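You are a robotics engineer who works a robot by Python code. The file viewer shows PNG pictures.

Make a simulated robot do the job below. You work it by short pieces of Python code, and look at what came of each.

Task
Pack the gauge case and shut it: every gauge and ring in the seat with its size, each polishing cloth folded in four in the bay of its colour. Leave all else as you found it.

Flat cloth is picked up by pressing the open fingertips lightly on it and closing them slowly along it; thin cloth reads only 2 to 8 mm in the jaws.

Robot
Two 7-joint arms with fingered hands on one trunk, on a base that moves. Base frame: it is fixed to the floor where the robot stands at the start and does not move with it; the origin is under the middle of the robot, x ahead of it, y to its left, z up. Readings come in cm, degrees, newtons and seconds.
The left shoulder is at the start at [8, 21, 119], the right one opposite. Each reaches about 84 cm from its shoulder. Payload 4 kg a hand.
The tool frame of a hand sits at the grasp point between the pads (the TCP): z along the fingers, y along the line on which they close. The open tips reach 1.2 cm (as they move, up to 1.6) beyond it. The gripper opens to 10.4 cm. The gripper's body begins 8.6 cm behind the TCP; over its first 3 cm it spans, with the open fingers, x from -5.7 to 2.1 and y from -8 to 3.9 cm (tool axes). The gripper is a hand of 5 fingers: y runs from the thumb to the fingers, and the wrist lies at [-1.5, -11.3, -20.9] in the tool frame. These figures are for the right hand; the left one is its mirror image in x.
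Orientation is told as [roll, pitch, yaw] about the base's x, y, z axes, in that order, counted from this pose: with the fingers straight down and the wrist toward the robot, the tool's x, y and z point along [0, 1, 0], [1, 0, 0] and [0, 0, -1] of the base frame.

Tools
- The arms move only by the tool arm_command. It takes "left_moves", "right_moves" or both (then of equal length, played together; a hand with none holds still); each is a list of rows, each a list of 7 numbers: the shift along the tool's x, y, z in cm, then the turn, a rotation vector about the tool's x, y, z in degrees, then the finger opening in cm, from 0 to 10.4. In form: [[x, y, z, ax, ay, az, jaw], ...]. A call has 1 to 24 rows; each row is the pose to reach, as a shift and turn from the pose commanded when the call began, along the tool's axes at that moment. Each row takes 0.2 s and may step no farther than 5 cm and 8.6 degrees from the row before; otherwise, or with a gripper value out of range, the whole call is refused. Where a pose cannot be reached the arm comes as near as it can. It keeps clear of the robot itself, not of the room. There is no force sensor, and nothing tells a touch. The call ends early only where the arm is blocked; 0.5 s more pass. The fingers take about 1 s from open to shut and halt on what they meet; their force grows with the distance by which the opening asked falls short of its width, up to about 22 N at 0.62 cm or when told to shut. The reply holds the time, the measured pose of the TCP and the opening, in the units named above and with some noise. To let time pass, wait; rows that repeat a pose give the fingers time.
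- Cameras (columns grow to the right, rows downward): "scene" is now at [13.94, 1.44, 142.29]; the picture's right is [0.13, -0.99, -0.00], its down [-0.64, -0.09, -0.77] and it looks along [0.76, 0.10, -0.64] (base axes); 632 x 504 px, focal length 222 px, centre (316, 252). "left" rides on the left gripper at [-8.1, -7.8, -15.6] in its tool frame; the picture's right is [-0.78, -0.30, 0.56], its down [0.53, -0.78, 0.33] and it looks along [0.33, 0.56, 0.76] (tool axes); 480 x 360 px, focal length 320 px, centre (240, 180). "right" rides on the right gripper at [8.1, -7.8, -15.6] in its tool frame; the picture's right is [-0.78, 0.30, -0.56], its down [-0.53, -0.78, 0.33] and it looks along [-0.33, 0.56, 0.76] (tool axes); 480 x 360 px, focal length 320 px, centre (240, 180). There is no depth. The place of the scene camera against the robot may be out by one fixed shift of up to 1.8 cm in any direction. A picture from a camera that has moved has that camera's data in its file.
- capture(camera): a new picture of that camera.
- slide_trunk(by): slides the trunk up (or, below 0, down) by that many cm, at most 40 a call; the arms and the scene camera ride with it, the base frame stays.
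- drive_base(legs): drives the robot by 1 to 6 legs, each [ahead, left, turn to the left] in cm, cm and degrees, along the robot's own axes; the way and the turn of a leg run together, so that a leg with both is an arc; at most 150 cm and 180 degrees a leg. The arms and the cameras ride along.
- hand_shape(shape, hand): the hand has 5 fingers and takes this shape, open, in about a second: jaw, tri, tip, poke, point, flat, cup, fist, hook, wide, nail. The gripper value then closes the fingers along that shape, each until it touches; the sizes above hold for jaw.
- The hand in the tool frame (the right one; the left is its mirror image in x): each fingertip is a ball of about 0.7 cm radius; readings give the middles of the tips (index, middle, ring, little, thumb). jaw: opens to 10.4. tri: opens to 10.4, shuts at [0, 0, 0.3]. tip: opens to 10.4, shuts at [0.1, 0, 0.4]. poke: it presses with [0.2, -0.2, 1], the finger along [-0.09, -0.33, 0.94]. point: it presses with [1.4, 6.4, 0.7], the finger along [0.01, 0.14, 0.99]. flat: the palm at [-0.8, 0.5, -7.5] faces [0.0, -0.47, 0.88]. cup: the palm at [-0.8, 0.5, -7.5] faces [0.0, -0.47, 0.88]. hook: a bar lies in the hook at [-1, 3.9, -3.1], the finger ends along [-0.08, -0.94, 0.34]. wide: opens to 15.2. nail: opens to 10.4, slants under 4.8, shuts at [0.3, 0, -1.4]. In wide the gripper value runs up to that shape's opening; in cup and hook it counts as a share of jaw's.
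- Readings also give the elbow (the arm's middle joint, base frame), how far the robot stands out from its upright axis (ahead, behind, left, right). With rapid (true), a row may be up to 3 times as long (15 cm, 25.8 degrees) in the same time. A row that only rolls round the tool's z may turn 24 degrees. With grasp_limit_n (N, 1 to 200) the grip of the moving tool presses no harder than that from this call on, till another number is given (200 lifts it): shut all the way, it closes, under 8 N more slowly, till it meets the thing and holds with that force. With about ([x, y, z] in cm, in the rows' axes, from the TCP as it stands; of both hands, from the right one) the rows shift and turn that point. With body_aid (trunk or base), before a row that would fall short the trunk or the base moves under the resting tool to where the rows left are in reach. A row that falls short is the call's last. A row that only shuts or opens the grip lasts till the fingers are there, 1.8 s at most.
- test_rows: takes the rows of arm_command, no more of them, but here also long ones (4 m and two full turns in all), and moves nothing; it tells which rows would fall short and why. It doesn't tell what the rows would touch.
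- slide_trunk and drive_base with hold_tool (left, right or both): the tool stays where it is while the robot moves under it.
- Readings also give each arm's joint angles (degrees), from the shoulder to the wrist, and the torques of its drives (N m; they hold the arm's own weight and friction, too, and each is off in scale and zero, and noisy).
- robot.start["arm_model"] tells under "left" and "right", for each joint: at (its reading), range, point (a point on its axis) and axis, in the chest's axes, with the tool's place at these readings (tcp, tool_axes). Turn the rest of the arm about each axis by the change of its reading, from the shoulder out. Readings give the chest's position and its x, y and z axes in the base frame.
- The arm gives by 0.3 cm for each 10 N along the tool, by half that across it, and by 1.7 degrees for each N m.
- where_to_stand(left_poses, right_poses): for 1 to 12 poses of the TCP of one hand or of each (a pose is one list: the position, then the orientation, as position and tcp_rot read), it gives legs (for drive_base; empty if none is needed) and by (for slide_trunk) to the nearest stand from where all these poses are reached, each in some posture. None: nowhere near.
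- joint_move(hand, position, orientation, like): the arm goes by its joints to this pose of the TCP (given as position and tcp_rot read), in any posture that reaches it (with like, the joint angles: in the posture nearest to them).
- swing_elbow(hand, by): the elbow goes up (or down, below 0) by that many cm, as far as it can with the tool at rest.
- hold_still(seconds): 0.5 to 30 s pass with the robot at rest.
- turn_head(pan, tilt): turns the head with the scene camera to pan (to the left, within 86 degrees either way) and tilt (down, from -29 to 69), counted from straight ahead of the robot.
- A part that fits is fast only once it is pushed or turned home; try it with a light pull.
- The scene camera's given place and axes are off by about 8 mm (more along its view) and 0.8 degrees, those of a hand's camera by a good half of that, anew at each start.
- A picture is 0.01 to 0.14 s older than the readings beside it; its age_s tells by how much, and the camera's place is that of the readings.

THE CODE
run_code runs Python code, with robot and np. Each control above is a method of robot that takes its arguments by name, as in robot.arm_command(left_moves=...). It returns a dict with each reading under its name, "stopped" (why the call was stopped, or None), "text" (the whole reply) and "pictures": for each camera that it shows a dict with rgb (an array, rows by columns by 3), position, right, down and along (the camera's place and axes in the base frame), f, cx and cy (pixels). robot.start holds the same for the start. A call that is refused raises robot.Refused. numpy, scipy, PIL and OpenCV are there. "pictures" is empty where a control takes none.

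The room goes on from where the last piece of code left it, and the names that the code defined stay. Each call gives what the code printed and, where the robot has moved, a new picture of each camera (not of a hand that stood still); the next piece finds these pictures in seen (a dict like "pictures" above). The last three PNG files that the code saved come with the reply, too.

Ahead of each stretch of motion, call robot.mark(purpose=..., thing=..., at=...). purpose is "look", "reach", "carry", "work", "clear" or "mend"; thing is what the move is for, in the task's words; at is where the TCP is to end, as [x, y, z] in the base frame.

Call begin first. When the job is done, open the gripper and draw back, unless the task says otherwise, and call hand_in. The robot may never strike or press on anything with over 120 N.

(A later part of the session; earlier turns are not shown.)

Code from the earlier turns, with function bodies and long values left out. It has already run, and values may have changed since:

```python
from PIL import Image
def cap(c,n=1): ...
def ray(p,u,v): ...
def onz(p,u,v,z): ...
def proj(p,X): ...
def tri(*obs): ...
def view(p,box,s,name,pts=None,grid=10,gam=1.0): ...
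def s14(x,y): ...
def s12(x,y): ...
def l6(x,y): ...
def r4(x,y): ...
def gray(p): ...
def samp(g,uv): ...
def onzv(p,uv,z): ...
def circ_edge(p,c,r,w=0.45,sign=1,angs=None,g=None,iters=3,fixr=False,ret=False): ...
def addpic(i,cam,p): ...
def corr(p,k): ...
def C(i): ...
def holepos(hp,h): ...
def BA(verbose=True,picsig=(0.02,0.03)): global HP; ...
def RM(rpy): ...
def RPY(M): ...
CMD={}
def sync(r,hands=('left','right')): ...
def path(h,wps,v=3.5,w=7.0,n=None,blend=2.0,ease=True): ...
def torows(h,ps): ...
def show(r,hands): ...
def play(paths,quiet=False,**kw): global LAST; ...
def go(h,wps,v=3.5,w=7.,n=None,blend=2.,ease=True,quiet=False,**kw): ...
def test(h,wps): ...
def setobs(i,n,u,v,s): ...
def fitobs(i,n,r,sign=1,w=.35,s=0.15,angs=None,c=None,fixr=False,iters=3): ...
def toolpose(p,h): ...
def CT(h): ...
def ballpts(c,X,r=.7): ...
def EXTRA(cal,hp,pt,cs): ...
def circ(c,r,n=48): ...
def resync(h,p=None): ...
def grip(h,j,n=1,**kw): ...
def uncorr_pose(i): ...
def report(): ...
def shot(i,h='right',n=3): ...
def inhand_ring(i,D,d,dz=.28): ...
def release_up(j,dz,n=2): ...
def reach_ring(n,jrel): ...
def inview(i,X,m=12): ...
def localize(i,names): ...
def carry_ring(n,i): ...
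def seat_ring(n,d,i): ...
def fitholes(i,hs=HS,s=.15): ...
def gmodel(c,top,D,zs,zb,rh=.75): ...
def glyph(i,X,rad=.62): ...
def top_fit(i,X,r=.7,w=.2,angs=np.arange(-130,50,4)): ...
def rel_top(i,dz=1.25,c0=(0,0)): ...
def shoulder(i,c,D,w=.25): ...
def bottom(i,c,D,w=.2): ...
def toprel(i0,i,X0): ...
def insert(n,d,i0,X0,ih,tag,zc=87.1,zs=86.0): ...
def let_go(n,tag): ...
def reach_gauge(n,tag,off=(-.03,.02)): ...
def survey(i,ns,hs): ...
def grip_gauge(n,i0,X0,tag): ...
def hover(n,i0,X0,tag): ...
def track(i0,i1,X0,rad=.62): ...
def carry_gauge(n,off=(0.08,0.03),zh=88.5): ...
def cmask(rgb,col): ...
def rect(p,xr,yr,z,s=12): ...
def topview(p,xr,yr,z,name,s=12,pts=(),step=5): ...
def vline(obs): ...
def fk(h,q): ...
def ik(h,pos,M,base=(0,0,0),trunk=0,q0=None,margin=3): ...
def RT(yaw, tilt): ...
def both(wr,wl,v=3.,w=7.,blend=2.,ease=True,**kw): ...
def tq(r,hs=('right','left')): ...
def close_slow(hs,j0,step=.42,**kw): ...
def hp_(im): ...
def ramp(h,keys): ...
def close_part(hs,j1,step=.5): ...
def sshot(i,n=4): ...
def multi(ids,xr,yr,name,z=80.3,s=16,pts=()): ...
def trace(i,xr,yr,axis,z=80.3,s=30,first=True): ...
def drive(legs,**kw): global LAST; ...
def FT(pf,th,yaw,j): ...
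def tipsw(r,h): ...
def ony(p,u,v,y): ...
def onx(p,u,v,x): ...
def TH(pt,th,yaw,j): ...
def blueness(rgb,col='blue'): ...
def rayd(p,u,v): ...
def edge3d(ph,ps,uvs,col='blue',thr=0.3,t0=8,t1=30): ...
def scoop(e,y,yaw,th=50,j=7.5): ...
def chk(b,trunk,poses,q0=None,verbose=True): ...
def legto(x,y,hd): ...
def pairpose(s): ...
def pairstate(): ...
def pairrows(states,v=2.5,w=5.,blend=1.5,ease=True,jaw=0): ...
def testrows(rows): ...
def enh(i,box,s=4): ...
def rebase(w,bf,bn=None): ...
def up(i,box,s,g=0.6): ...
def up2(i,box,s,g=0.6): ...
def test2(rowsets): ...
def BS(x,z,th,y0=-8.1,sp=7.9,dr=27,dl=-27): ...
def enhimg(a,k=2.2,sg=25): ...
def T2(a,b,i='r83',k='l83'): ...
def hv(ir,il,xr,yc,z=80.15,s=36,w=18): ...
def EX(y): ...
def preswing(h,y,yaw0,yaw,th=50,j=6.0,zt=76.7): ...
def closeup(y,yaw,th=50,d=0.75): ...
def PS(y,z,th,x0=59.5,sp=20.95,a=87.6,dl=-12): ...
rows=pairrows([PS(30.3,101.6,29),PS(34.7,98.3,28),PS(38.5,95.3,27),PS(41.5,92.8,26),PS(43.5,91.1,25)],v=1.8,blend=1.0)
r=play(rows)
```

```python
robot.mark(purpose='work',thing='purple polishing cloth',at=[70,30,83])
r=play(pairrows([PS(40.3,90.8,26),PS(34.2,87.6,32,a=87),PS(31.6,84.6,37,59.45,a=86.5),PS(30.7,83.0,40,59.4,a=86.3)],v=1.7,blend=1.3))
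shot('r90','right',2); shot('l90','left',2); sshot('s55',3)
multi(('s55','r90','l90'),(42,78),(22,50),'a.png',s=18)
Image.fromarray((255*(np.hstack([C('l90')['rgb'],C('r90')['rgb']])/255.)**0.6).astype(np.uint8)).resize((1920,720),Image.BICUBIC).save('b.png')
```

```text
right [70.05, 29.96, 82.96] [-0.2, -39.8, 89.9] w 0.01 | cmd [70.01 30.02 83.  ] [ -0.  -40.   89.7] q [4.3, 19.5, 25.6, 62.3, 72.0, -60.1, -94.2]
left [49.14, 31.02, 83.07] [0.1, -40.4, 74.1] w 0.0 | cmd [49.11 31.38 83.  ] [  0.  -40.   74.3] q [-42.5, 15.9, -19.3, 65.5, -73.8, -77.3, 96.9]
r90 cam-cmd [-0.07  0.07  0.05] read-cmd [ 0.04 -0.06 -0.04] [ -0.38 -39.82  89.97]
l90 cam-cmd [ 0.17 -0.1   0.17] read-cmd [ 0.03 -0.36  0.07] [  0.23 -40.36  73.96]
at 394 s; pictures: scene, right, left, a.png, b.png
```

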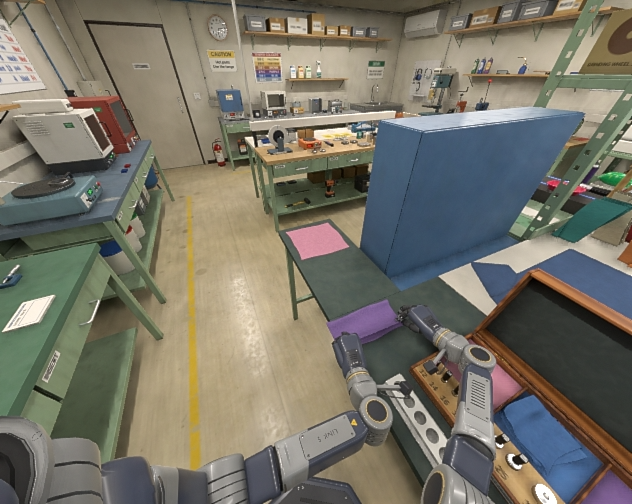

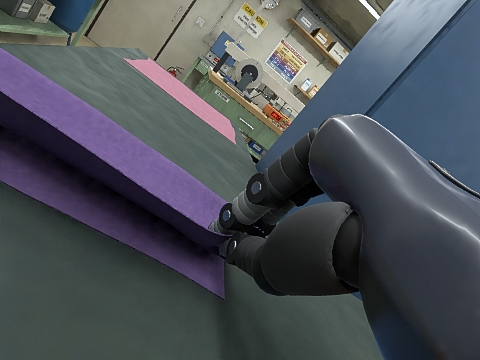

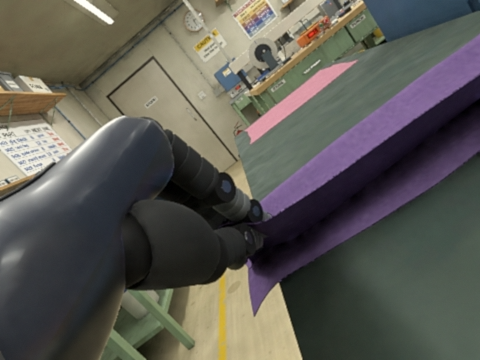

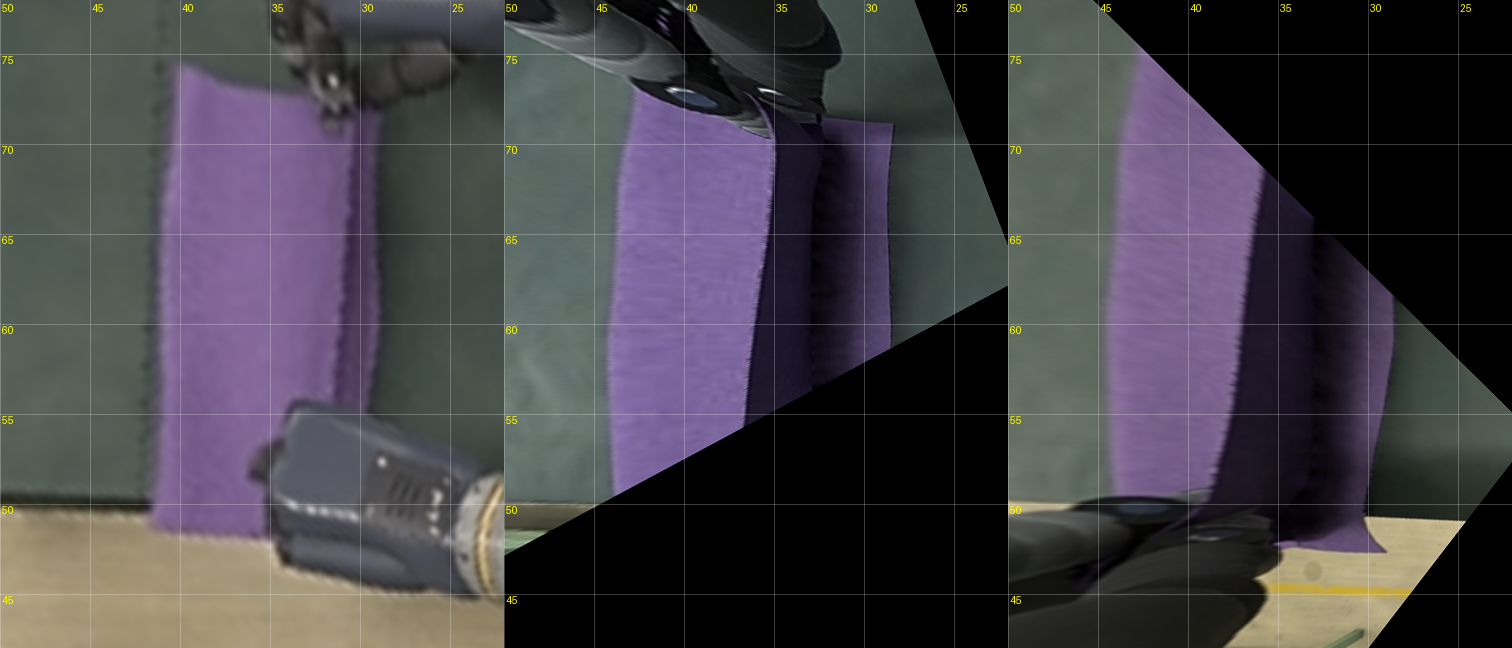

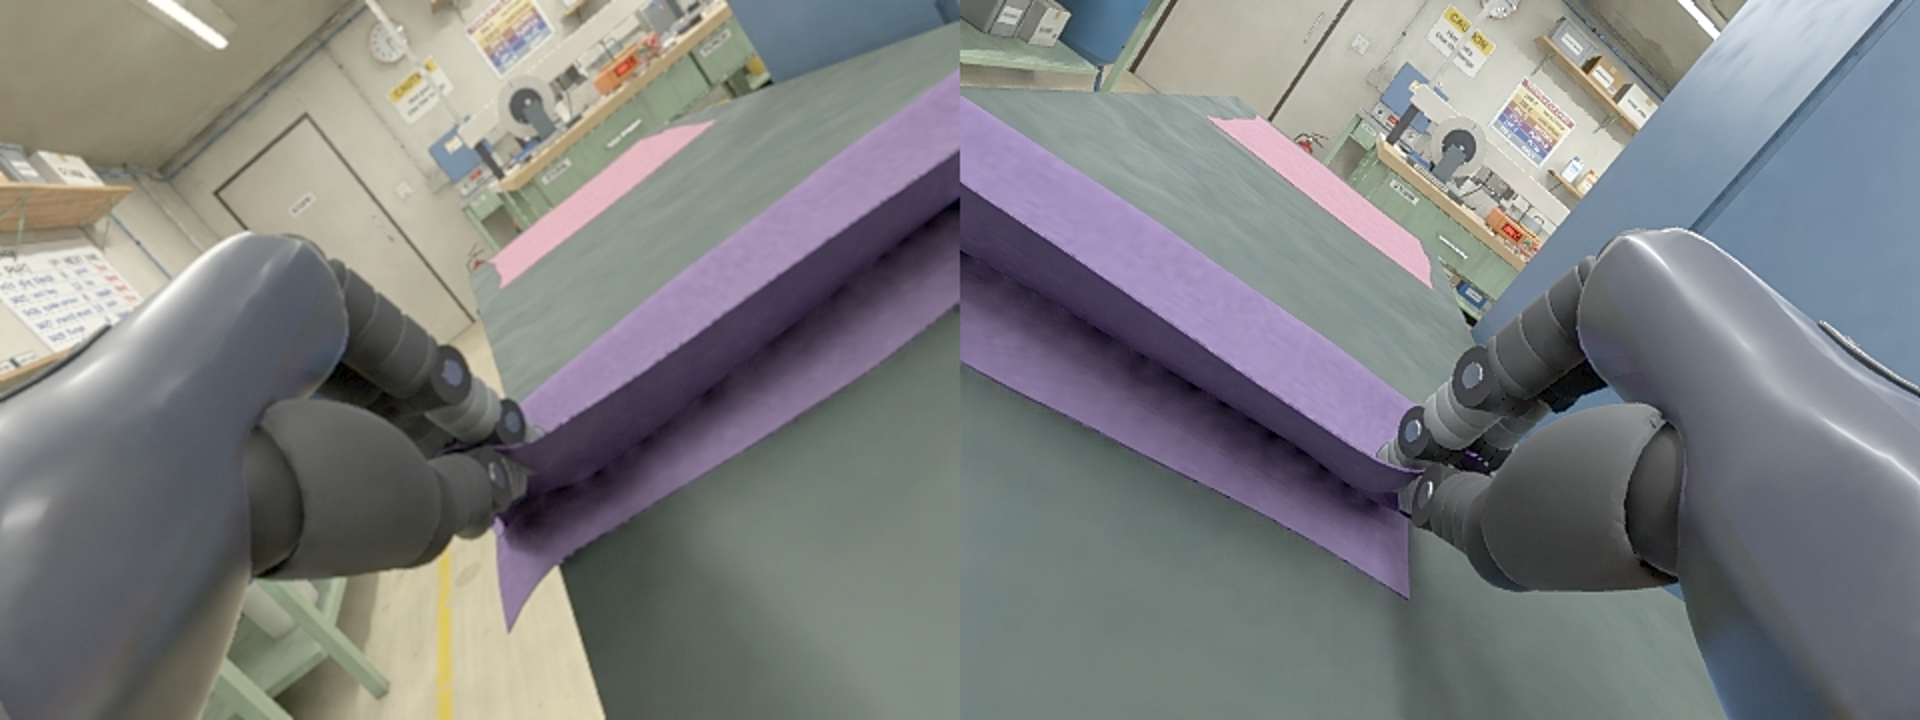

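```python
robot.mark(purpose='clear',thing='purple polishing cloth',at=[69.5,25,88])
s=pairstate()
r=play({h:[(CMD[h][0],CMD[h][1],j) for j in(1.0,2.0,2.2)] for h in('right','left')},quiet=True)
t=s.copy(); t[0]-=0.2; t[1]-=2.6; t[2]+=0.5; u=t.copy(); u[1]-=1.0; u[2]+=4.5
r=play(pairrows([t,u],v=1.8,blend=1.,jaw=2.2))
shot('r91','right'); shot('l91','left'); sshot('s56',6)
multi(('s56','r91','l91'),(42,78),(22,50),'a.png',s=18)
```

```text
right [69.91, 26.42, 88.12] [-0.2, -39.7, 89.9] w 2.11 | cmd [69.81 26.42 88.  ] [  0.  -40.   89.7] q [6.2, 15.3, 25.7, 77.0, 68.5, -66.3, -83.4]
left [48.91, 27.8, 87.98] [0.1, -39.8, 74.0] w 2.05 | cmd [48.91 27.78 88.  ] [  0.  -40.   74.3] q [-46.1, 15.8, -20.6, 75.5, -71.4, -85.1, 88.4]
r91 cam-cmd [-0.03 -0.02  0.09] read-cmd [ 0.1  -0.    0.12] [ -0.39 -39.75  89.88]
l91 cam-cmd [ 0.12 -0.   -0.11] read-cmd [ 0.    0.02 -0.02] [  0.47 -39.95  73.9 ]
at 398 s; pictures: scene, right, left, a.png
```

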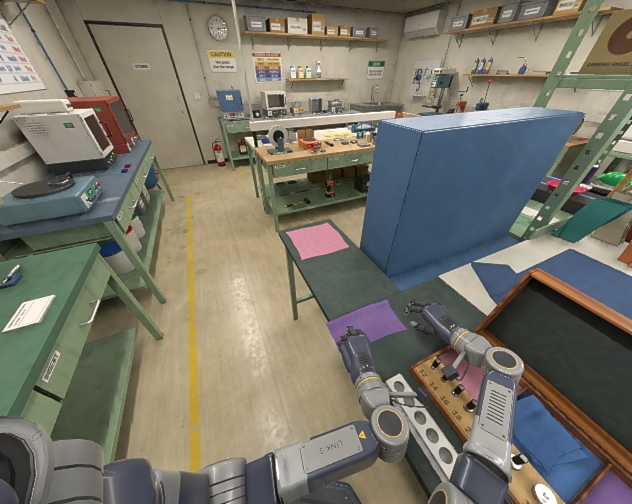

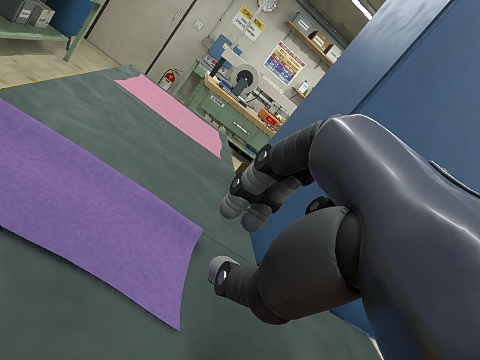

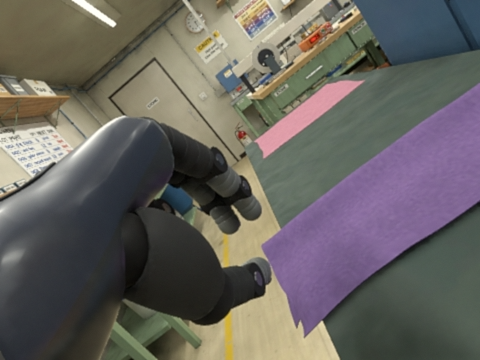

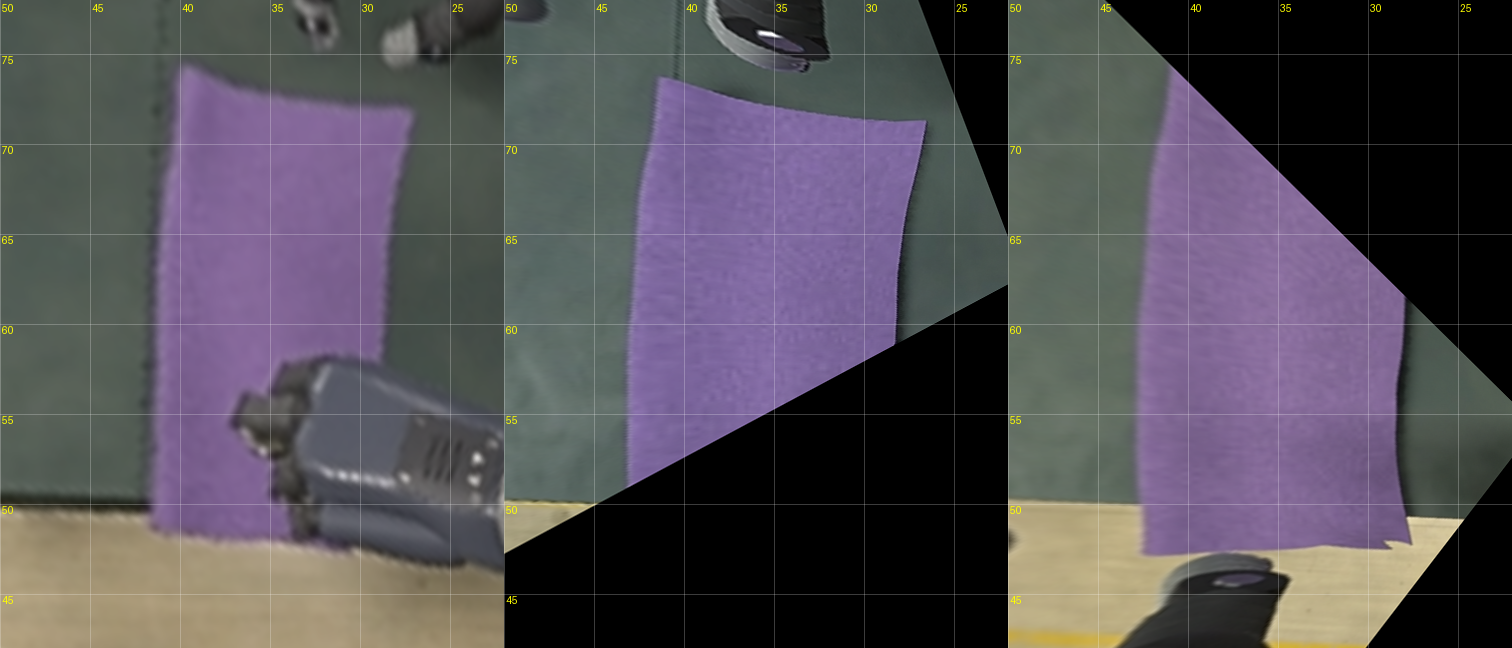

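```python
bf=(6,20,20)
WR0=((42,29.5,87),[0,-42,25],5.5); WL0=((42,41.5,87),[0,-42,-29],5.5)
robot.mark(purpose='reach',thing='purple polishing cloth',at=[46.5,30.8,79.8])
r=both([rebase(WR0,bf)],[rebase(WL0,bf)],v=3.5,w=7.5,quiet=True)
r=drive([legto(*bf)])
wr=TH((EX(31.5)-4.0,30.1,76.7),52,25,5.6); wl=TH((EX(39.5)-4.0,41.1,76.7),52,-29,5.6)
r=both([wr],[wl],v=2.5)
print(tipsw(r,'right'),tipsw(r,'left'))
shot('r92','right'); shot('l92','left')
Image.fromarray((255*(np.hstack([C('l92')['rgb'],C('r92')['rgb']])/255.)**0.6).astype(np.uint8)).resize((1920,720),Image.BICUBIC).save('b.png')
```

```text
drive [18.46 -7.89 55.5 ] -> [6.37, 20.01, 19.8] None
right [42.14, 29.42, 86.95] [-0.4, -41.8, 25.1] 5.46
left [41.99, 41.37, 86.85] [-0.4, -42.0, -28.7] 5.31
right [47.04, 30.91, 79.73] [0.2, -52.1, 24.8] w 5.52 | cmd [47.03 30.93 79.69] [  0. -52.  25.] q [0.2, -20.2, -29.7, 78.3, 37.8, 39.1, -41.2]
left [47.28, 40.07, 79.72] [-0.1, -52.2, -29.2] w 5.46 | cmd [47.31 40.15 79.69] [  0. -52. -29.] q [-85.7, -20.2, 60.7, 70.5, -34.1, 41.2, 45.6]
[[48.83 32.78 82.16]
 [49.67 31.12 82.22]
 [45.31 30.13 76.77]] [[48.98 38.1  82.22]
 [49.77 39.55 82.2 ]
 [45.71 40.99 76.85]]
r92 cam-cmd [0.05 0.04 0.12] read-cmd [ 0.01 -0.02  0.04] [  0.24 -52.24  24.76]
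l92 cam-cmd [ 0.08 -0.07 -0.04] read-cmd [-0.03 -0.08  0.03] [ -0.07 -52.2  -29.12]
at 406 s; pictures: scene, right, left, b.png
```

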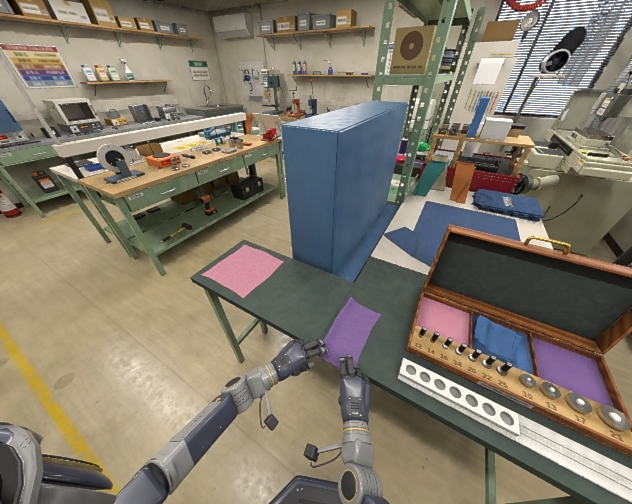

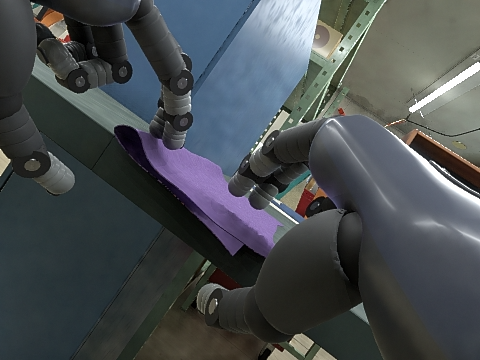

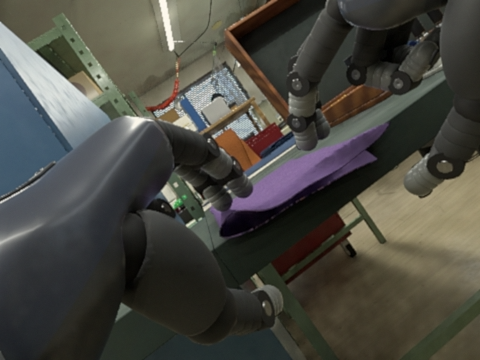

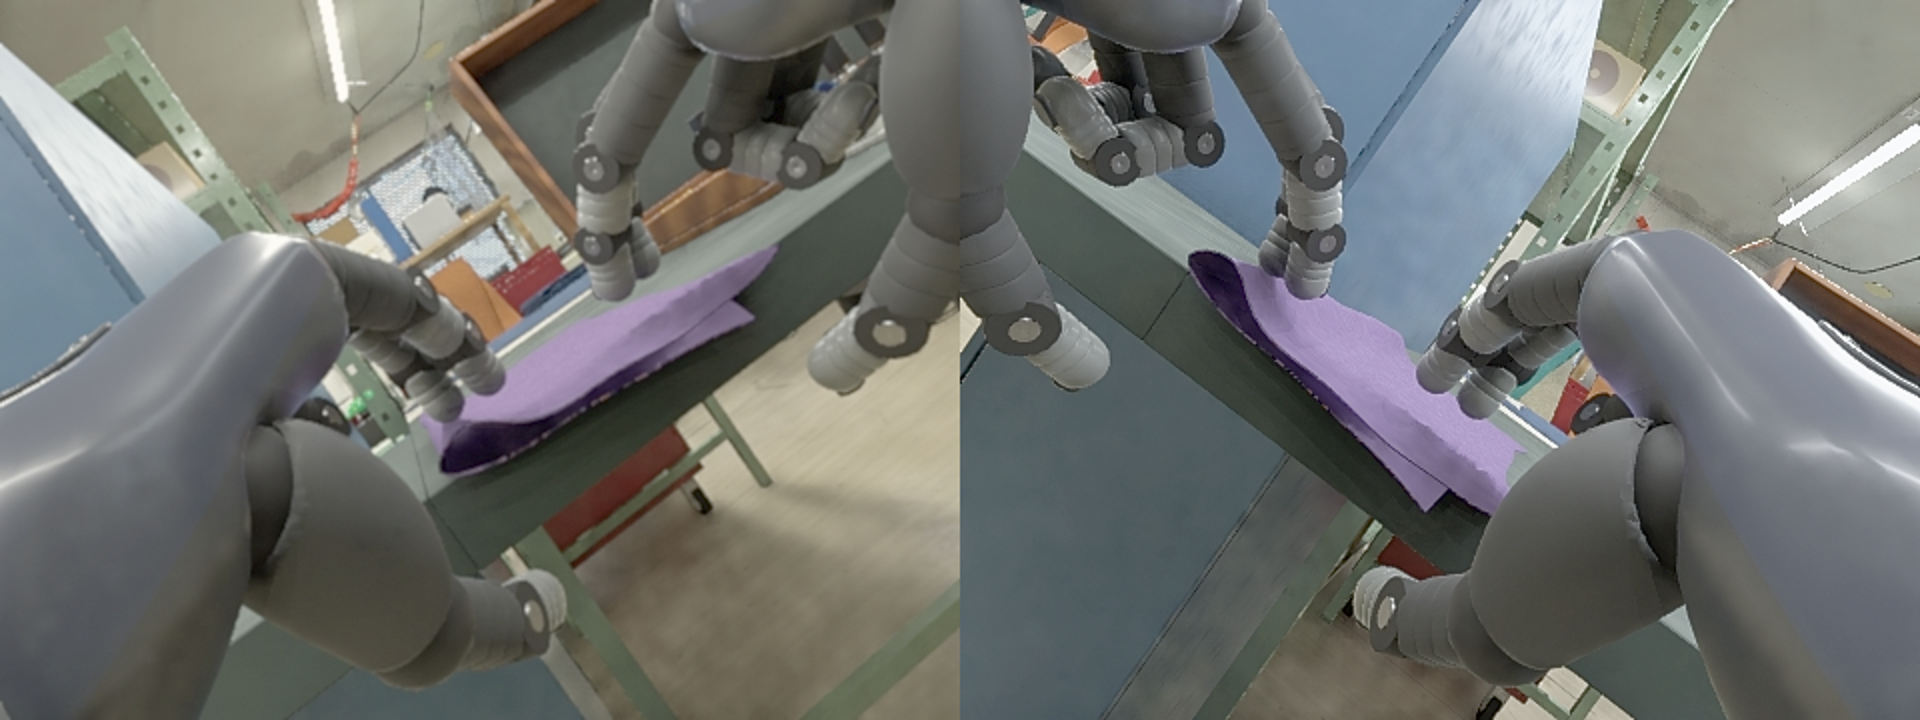

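```python
for a,b in(((233,256),(377,159)),((115,128),(220,233))):
    P,e=tri((C('r92'),)+a,(C('l92'),)+b); print(P.round(2),e,'out',round(EX(P[1])-P[0],2))
print(tri((C('l92'),388,122),(C('l91'),305,337)))
# top layer's edge along its length, by epipolar search
def edgepts(ia,ib,uvs,poly):
    poly=np.array(poly,float)
    for u,v in uvs:
        o,d=rayd(C(ia),u,v); best=None
        for t in np.arange(10,25,0.02):
            P=o+t*d; q=np.array(proj(C(ib),P)[:2])
            a,b=poly[:-1],poly[1:]; w=np.clip(((q-a)*(b-a)).sum(1)/((b-a)**2).sum(1),0,1); e=np.linalg.norm(a+w[:,None]*(b-a)-q,axis=1).min()
            if best is None or e<best[0]: best=(e,P)
        print((u,v),best[1].round(2),round(best[0],1),'out',round(EX(best[1][1])-best[1][0],2))
for i,y in(('l92',31.5),('r92',31.5)):
    p=C(i); print(i,[np.round(proj(p,np.array([EX(y)-dx,y,z]))[:2]) for dx,z in((0,80.05),(1.0,80.0),(1.5,79.8),(2,79.5))])
Image.fromarray(np.hstack([up('l92',(290,100,410,220),8,.7),up('r92',(170,170,290,290),8,.7)])).save('b.png')
```

```text
[47.08 30.47 78.84] [0.07 0.07] out 2.13
[47.59 41.04 80.85] [0.02 0.02] out 2.08
(array([47.76, 27.87, 80.09]), array([0.01, 0.01]))
l92 [array([337., 157.]), array([344., 155.]), array([350., 156.]), array([357., 159.])]
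r92 [array([234., 225.]), array([232., 228.]), array([229., 232.]), array([225., 237.])]
at 406 s; pictures: b.png
```

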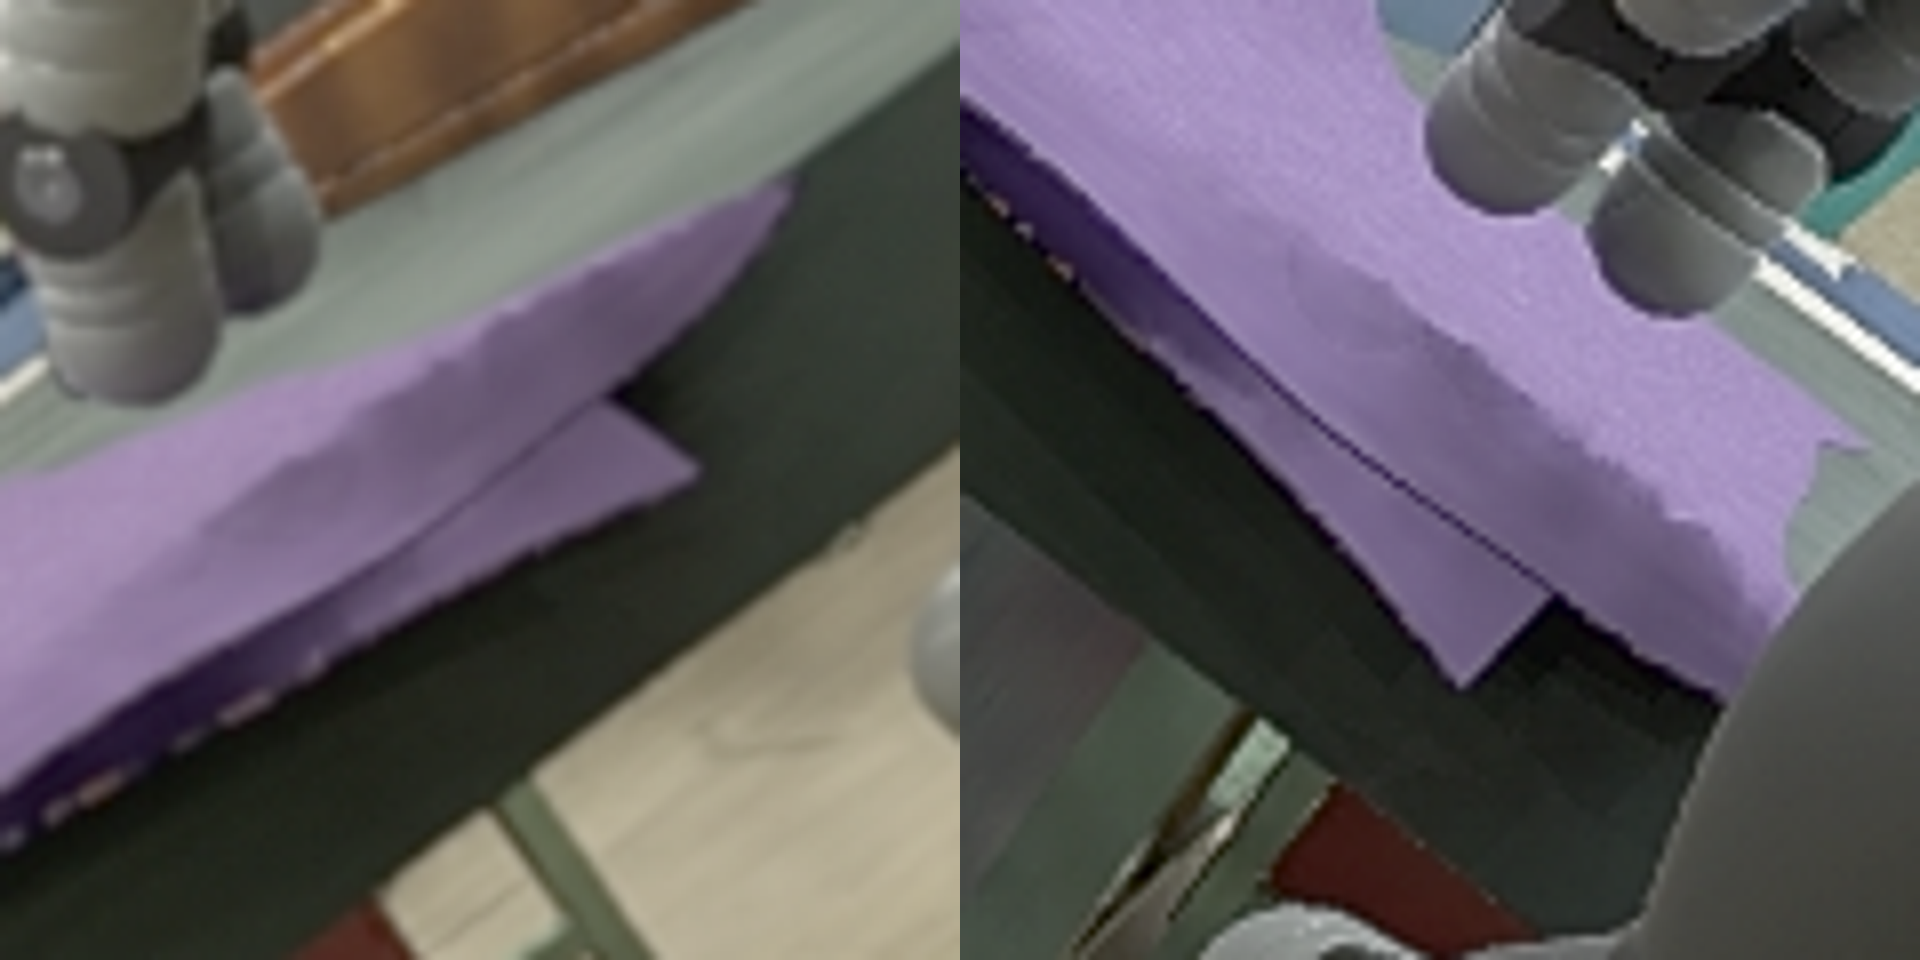

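```python
eR,eL=EX(31.7),EX(39.5)
R_=ramp('right',[TH((eR-0.85,31.7,77.0),52,25,5.4)+(3,),TH((eR-0.75,31.7,79.5),52,25,2.8)+(4,),TH((eR-0.78,31.7,80.1),52,25,0)+(4,),(None,None,0,5)])
L_=ramp('left',[TH((eL-3.6,41.0,77.2),52,-29,5.4)+(4,),TH((eL-0.85,39.5,77.5),52,-29,5.2)+(3,),TH((eL-0.78,39.5,79.6),52,-29,2.8)+(4,),TH((eL-0.8,39.5,80.15),52,-29,0)+(4,),(None,None,0,1)])
r=play({'right':R_,'left':L_})
print(tipsw(r,'right'),tipsw(r,'left'))
shot('r93','right',2); shot('l93','left',2)
Image.fromarray((255*(np.hstack([C('l93')['rgb'],C('r93')['rgb']])/255.)**0.6).astype(np.uint8)).resize((1920,720),Image.BICUBIC).save('b.png')
print(pairstate()); sp=pairstate()[7]; cy=pairstate()[1]
bf=(19,-25,0)
extra={'right':[],'left':[]}
for s in ([69.3,-24.3,104,-2.4,33,27,-27,sp],[77,-24.6,98,-2.4,30,27,-27,sp],[85,-25,91,-2.4,30,27,-27,sp],[79,-24.6,89,-2.4,33,27,-27,sp],[73,-24.5,84,-2.4,37,27,-27,sp]):
    a,b=pairpose(s); extra['right'].append(rebase(a+(0,),bf)); extra['left'].append(rebase(b+(0,),bf))
for a1,a2 in((5,12),(14,20),(17,24)):
    LIFT=[[48.6,cy,82.6,0,51,27,-27,sp],[50,cy,85.5,a1,47,27,-27,sp],[53,cy+.5,92,a2,40,27,-27,sp],[54.5,cy+1,104,(a2+17.4)/2,37,27,-27,sp],[55,37.5,113,17.4,35,27,-27,sp]]
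    rows=pairrows(LIFT,v=2.4,blend=1.2)
    print(a1,a2,test2({h:rows[h][::2]+[rows[h][-1]]+extra[h] for h in rows}))
```

```text
right [48.74, 31.79, 81.11] [0.3, -52.3, 24.7] w 0.0 | cmd [48.69 31.8  80.88] [ -0. -52.  25.] q [2.7, -18.3, -31.3, 80.1, 40.1, 35.8, -44.0]
left [48.9, 39.39, 81.01] [-0.1, -52.2, -29.2] w 1.38 | cmd [49.   39.39 80.93] [ -0. -52. -29.] q [-89.6, -18.4, 65.4, 72.0, -38.6, 38.8, 49.7]
[[48.51 32.64 80.8 ]
 [49.2  31.   80.76]
 [47.89 31.54 79.68]] [[49.03 38.31 81.14]
 [49.86 39.78 81.18]
 [47.65 40.04 78.75]]
r93 cam-cmd [ 0.2  -0.12  0.34] read-cmd [ 0.05 -0.01  0.23] [  0.24 -52.52  24.77]
l93 cam-cmd [ 0.11 -0.02  0.07] read-cmd [-0.1   0.    0.08] [ -0.06 -52.04 -29.15]
[ 48.85  35.59  80.91  -2.32  52.    27.32 -26.68   7.6 ]
5 12 ['every row is in reach']
14 20 ['every row is in reach']
17 24 ['every row is in reach']
at 410 s; pictures: scene, right, left, b.png
```

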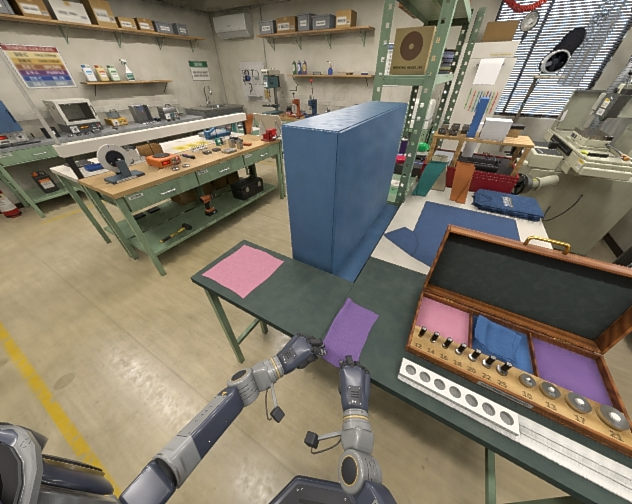

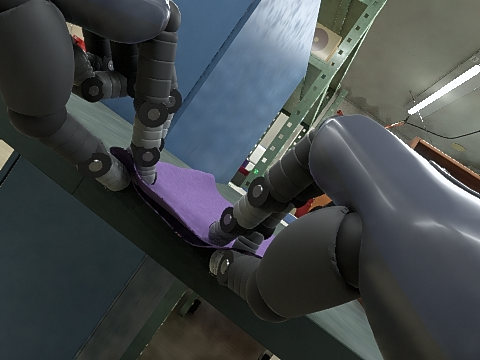

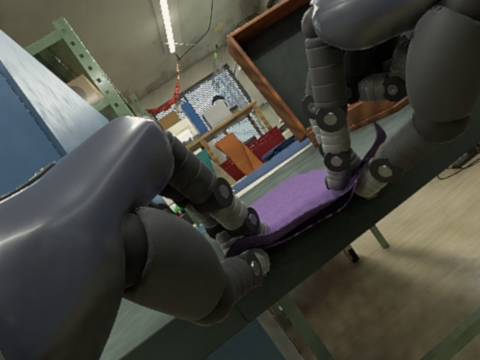

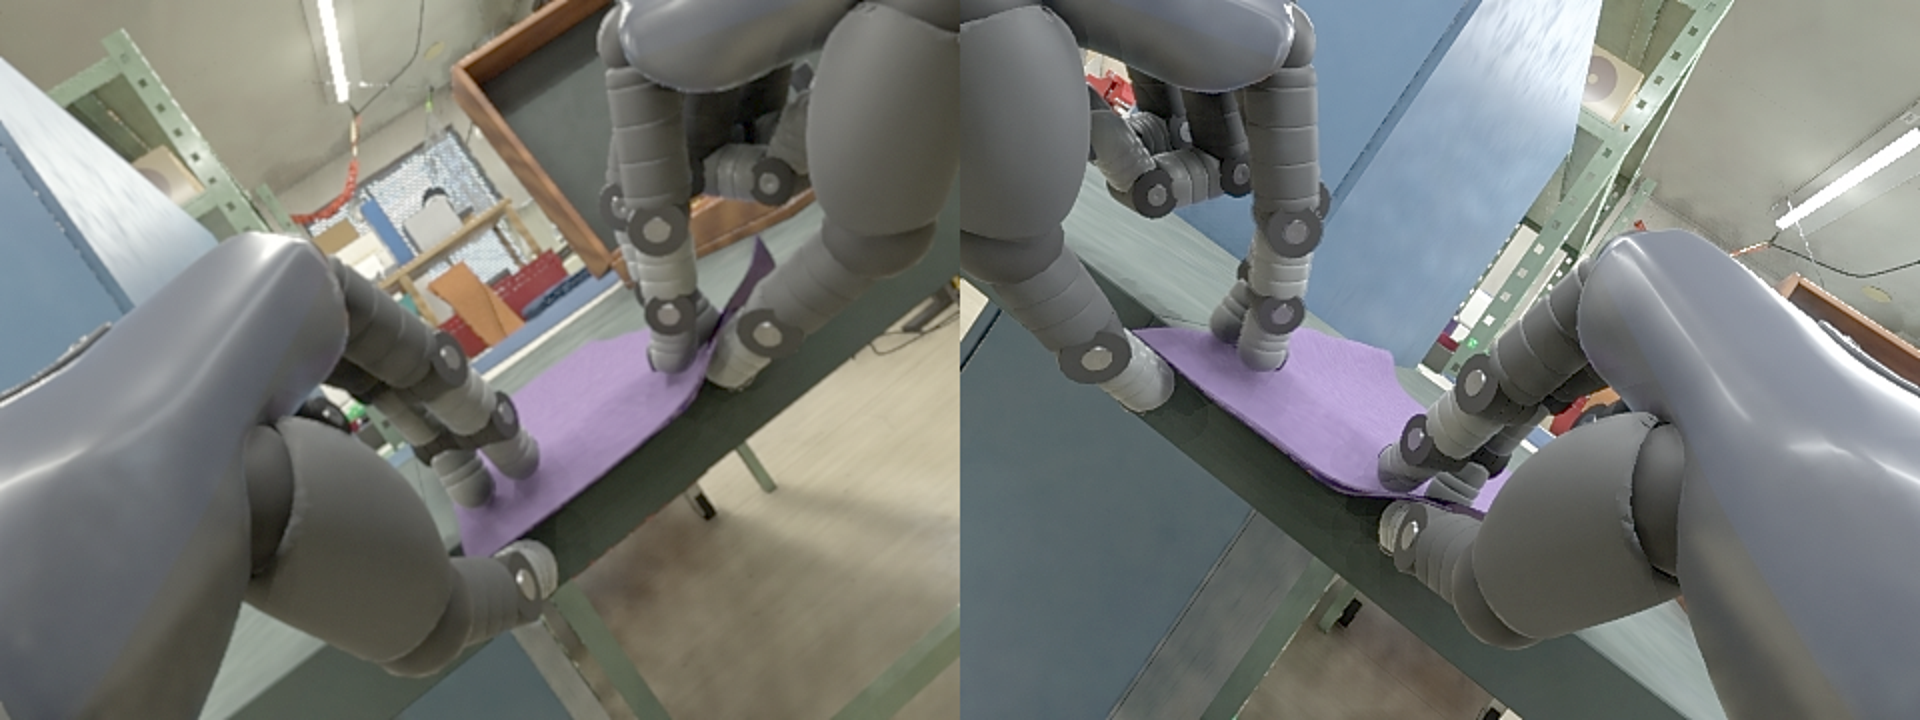

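```python
r=robot.capture(camera='left'); print(r['clock'],r['left_grip_width'],r['right_grip_width']); print(tipsw(r,'right'),tipsw(r,'left'))
Image.fromarray((255*(np.hstack([cap('left',2)['rgb'],cap('right',2)['rgb']])/255.)**0.6).astype(np.uint8)).resize((1920,720),Image.BICUBIC).save('b.png')
```

```text
Traceback (most recent call last):
  File "code147", line 1, in <module>
    r=robot.capture(camera='left'); print(r['clock'],r['left_grip_width'],r['right_grip_width']); print(tipsw(r,'right'),tipsw(r,'left'))
                                          ~^^^^^^^^^
KeyError: 'clock'
at 410 s; pictures: none, as the robot has not moved
```

```python
Image.fromarray((255*(np.hstack([cap('left',2)['rgb'],cap('right',2)['rgb']])/255.)**0.6).astype(np.uint8)).resize((1920,720),Image.BICUBIC).save('b.png')
```

```text
at 410 s; pictures: b.png
```

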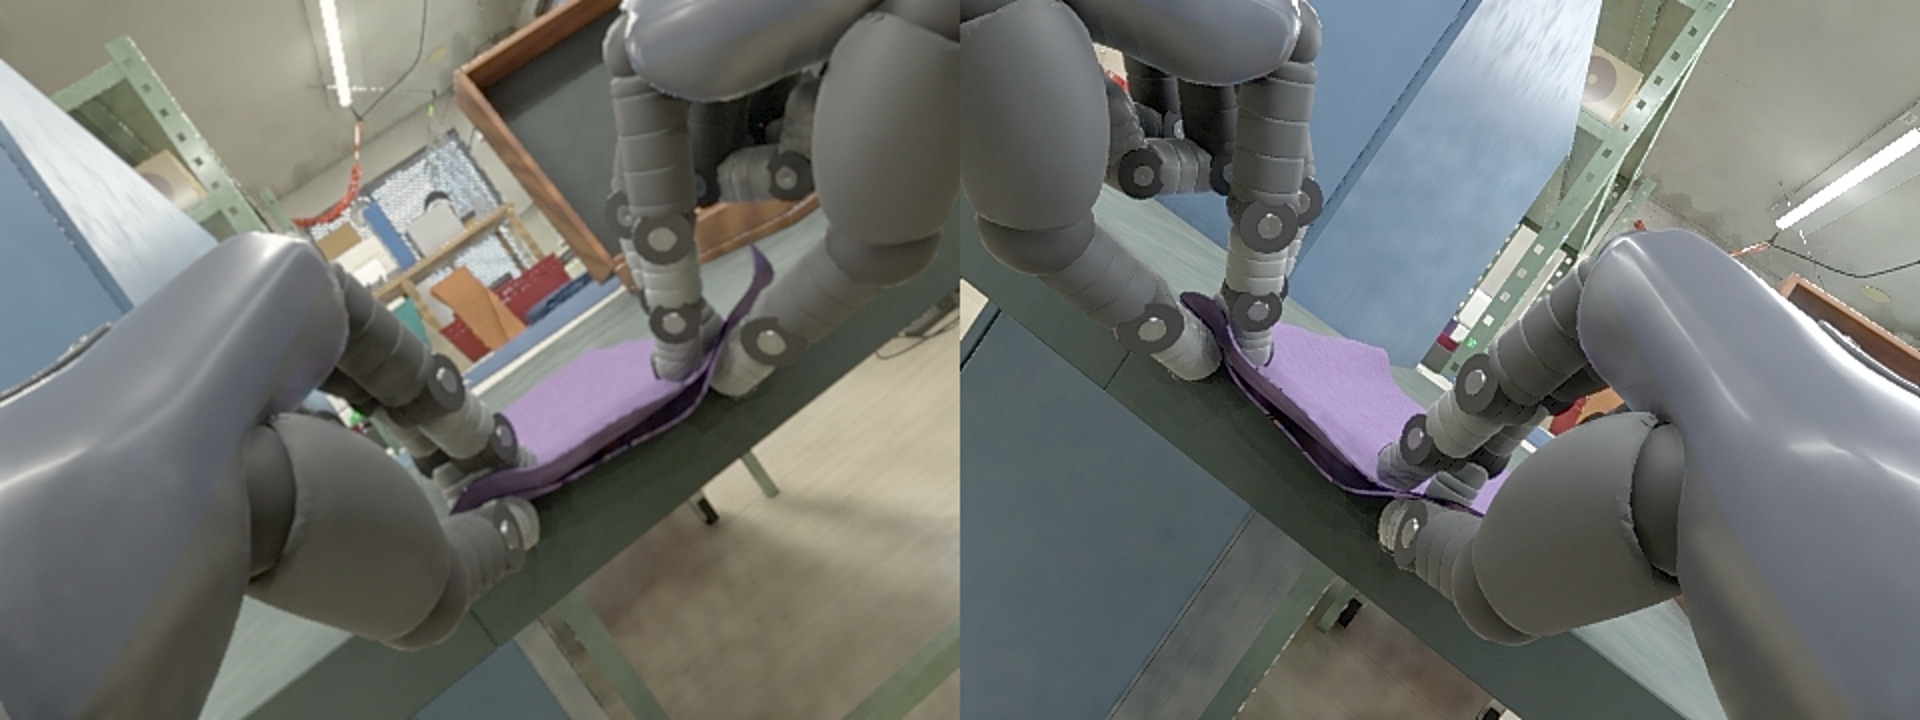

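```python
robot.mark(purpose='carry',thing='purple polishing cloth',at=[70,-28.5,113])
LIFT=[[48.6,cy,82.6,0,51,27,-27,sp],[50,cy,85.5,14,47,27,-27,sp],[53,cy+.5,92,20,40,27,-27,sp],[54.5,cy+1,104,18.7,37,27,-27,sp],[55,37.5,113,17.4,35,27,-27,sp]]
r=play(pairrows(LIFT,v=2.4,blend=1.2))
shot('r94','right',1); shot('l94','left',1); sshot('s57',2)
Image.fromarray((255*(np.hstack([C('l94')['rgb'],C('r94')['rgb']])/255.)**0.6).astype(np.uint8)).resize((1920,720),Image.BICUBIC).save('b.png')
view(C('s57'),(240,240,420,400),6,'c.png',grid=10,gam=0.8)
```

```text
right [56.11, 33.81, 112.89] [0.4, -35.2, 44.4] w 0.0 | cmd [ 56.14  33.88 113.  ] [  0.  -35.   44.4] q [-32.9, 29.8, 20.7, 121.8, 6.5, -79.4, -13.7]
left [53.93, 41.05, 113.16] [0.2, -35.2, -9.7] w 0.0 | cmd [ 53.86  41.12 113.  ] [  0.  -35.   -9.6] q [-58.1, 45.6, 56.0, 119.7, 2.8, -83.8, -40.1]
r94 cam-cmd [0.07 0.01 0.01] read-cmd [-0.03 -0.07 -0.11] [  0.28 -35.37  44.5 ]
l94 cam-cmd [ 0.16 -0.16  0.06] read-cmd [ 0.07 -0.07  0.16] [  0.03 -35.23  -9.52]
at 415 s; pictures: scene, right, left, b.png, c.png
```

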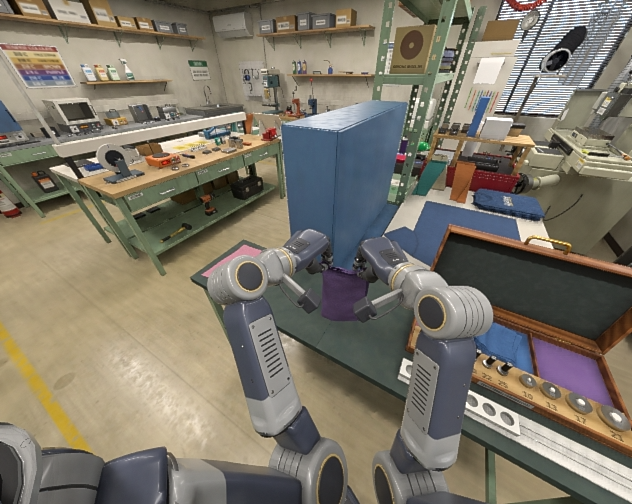

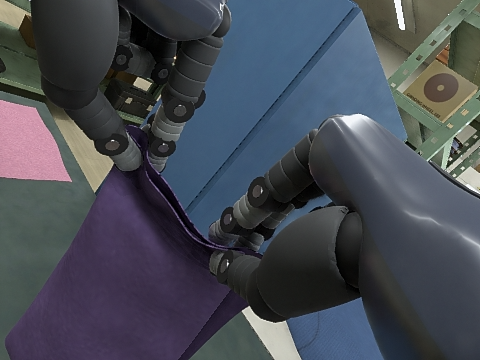

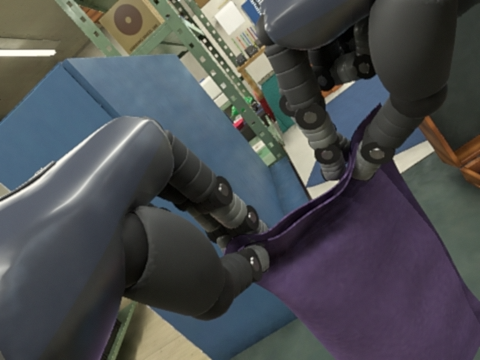

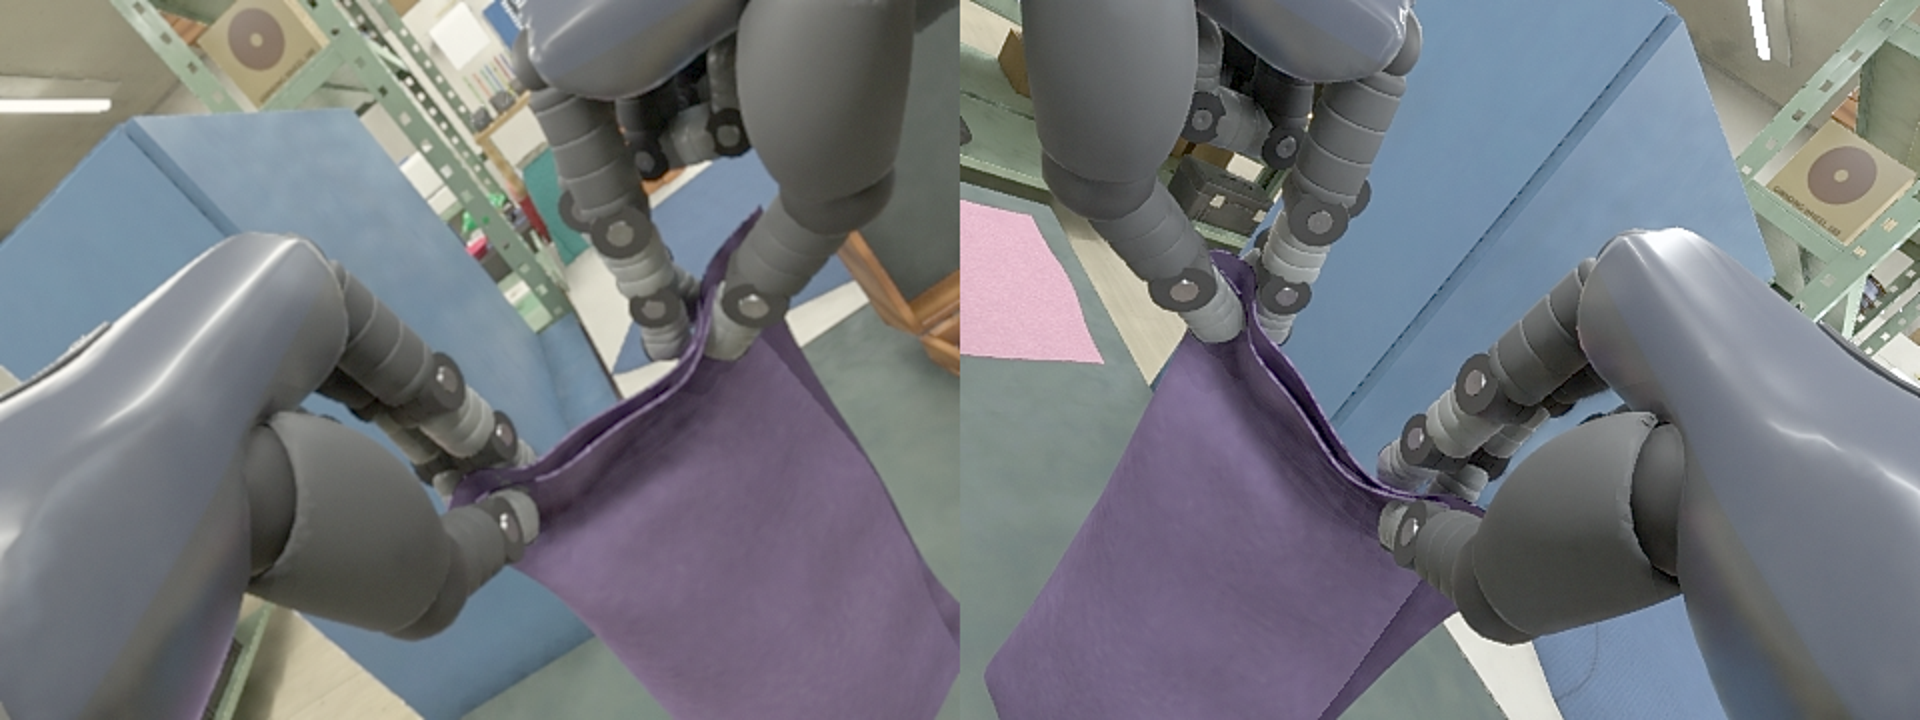

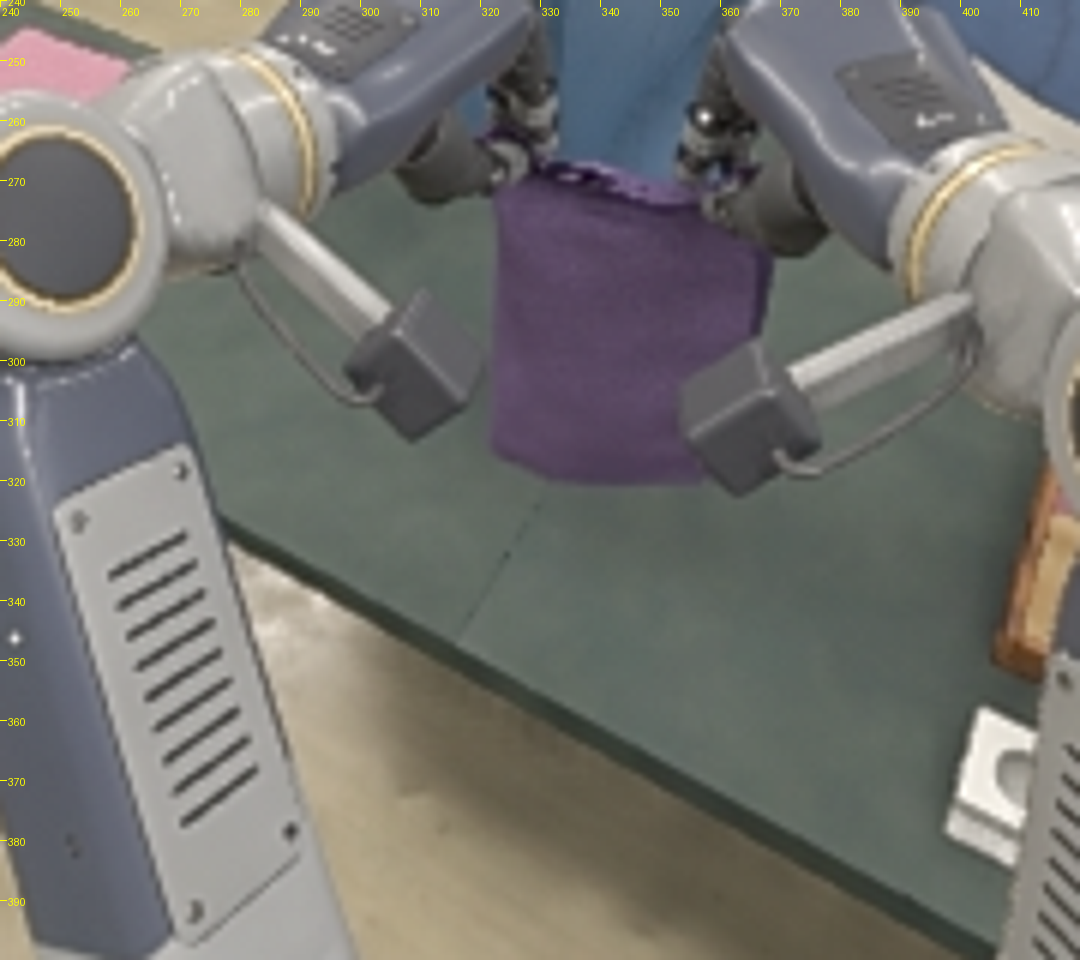

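```python
r=drive([legto(17.8,-23,0)])
print(pairstate())
shot('r95','right',1); shot('l95','left',1); sshot('s58',2)
view(C('s58'),(240,220,440,400),6,'c.png',grid=10,gam=0.8)
print(tri((C('s57'),322,316),(C('r94'),13,338)))
```

```text
drive [ 6.37 20.02 19.8 ] -> [17.65, -22.79, 0.4] None
right [69.45, -26.85, 112.85] [0.2, -35.0, 24.5] 0.0
left [69.72, -19.17, 112.97] [0.1, -35.1, -29.2] 0.0
[ 69.59 -23.01 112.91  -2.01  35.05  26.51 -27.19   7.68]
r95 cam-cmd [ 0.06  0.2  -0.12] read-cmd [0. 0. 0.] [  0.05 -35.11  24.64]
l95 cam-cmd [ 0.09 -0.04  0.03] read-cmd [0. 0. 0.] [  0.33 -35.19 -29.31]
(array([56.14, 42.87, 88.59]), array([0.16, 0.16]))
at 420 s; pictures: scene, right, left, c.png
```

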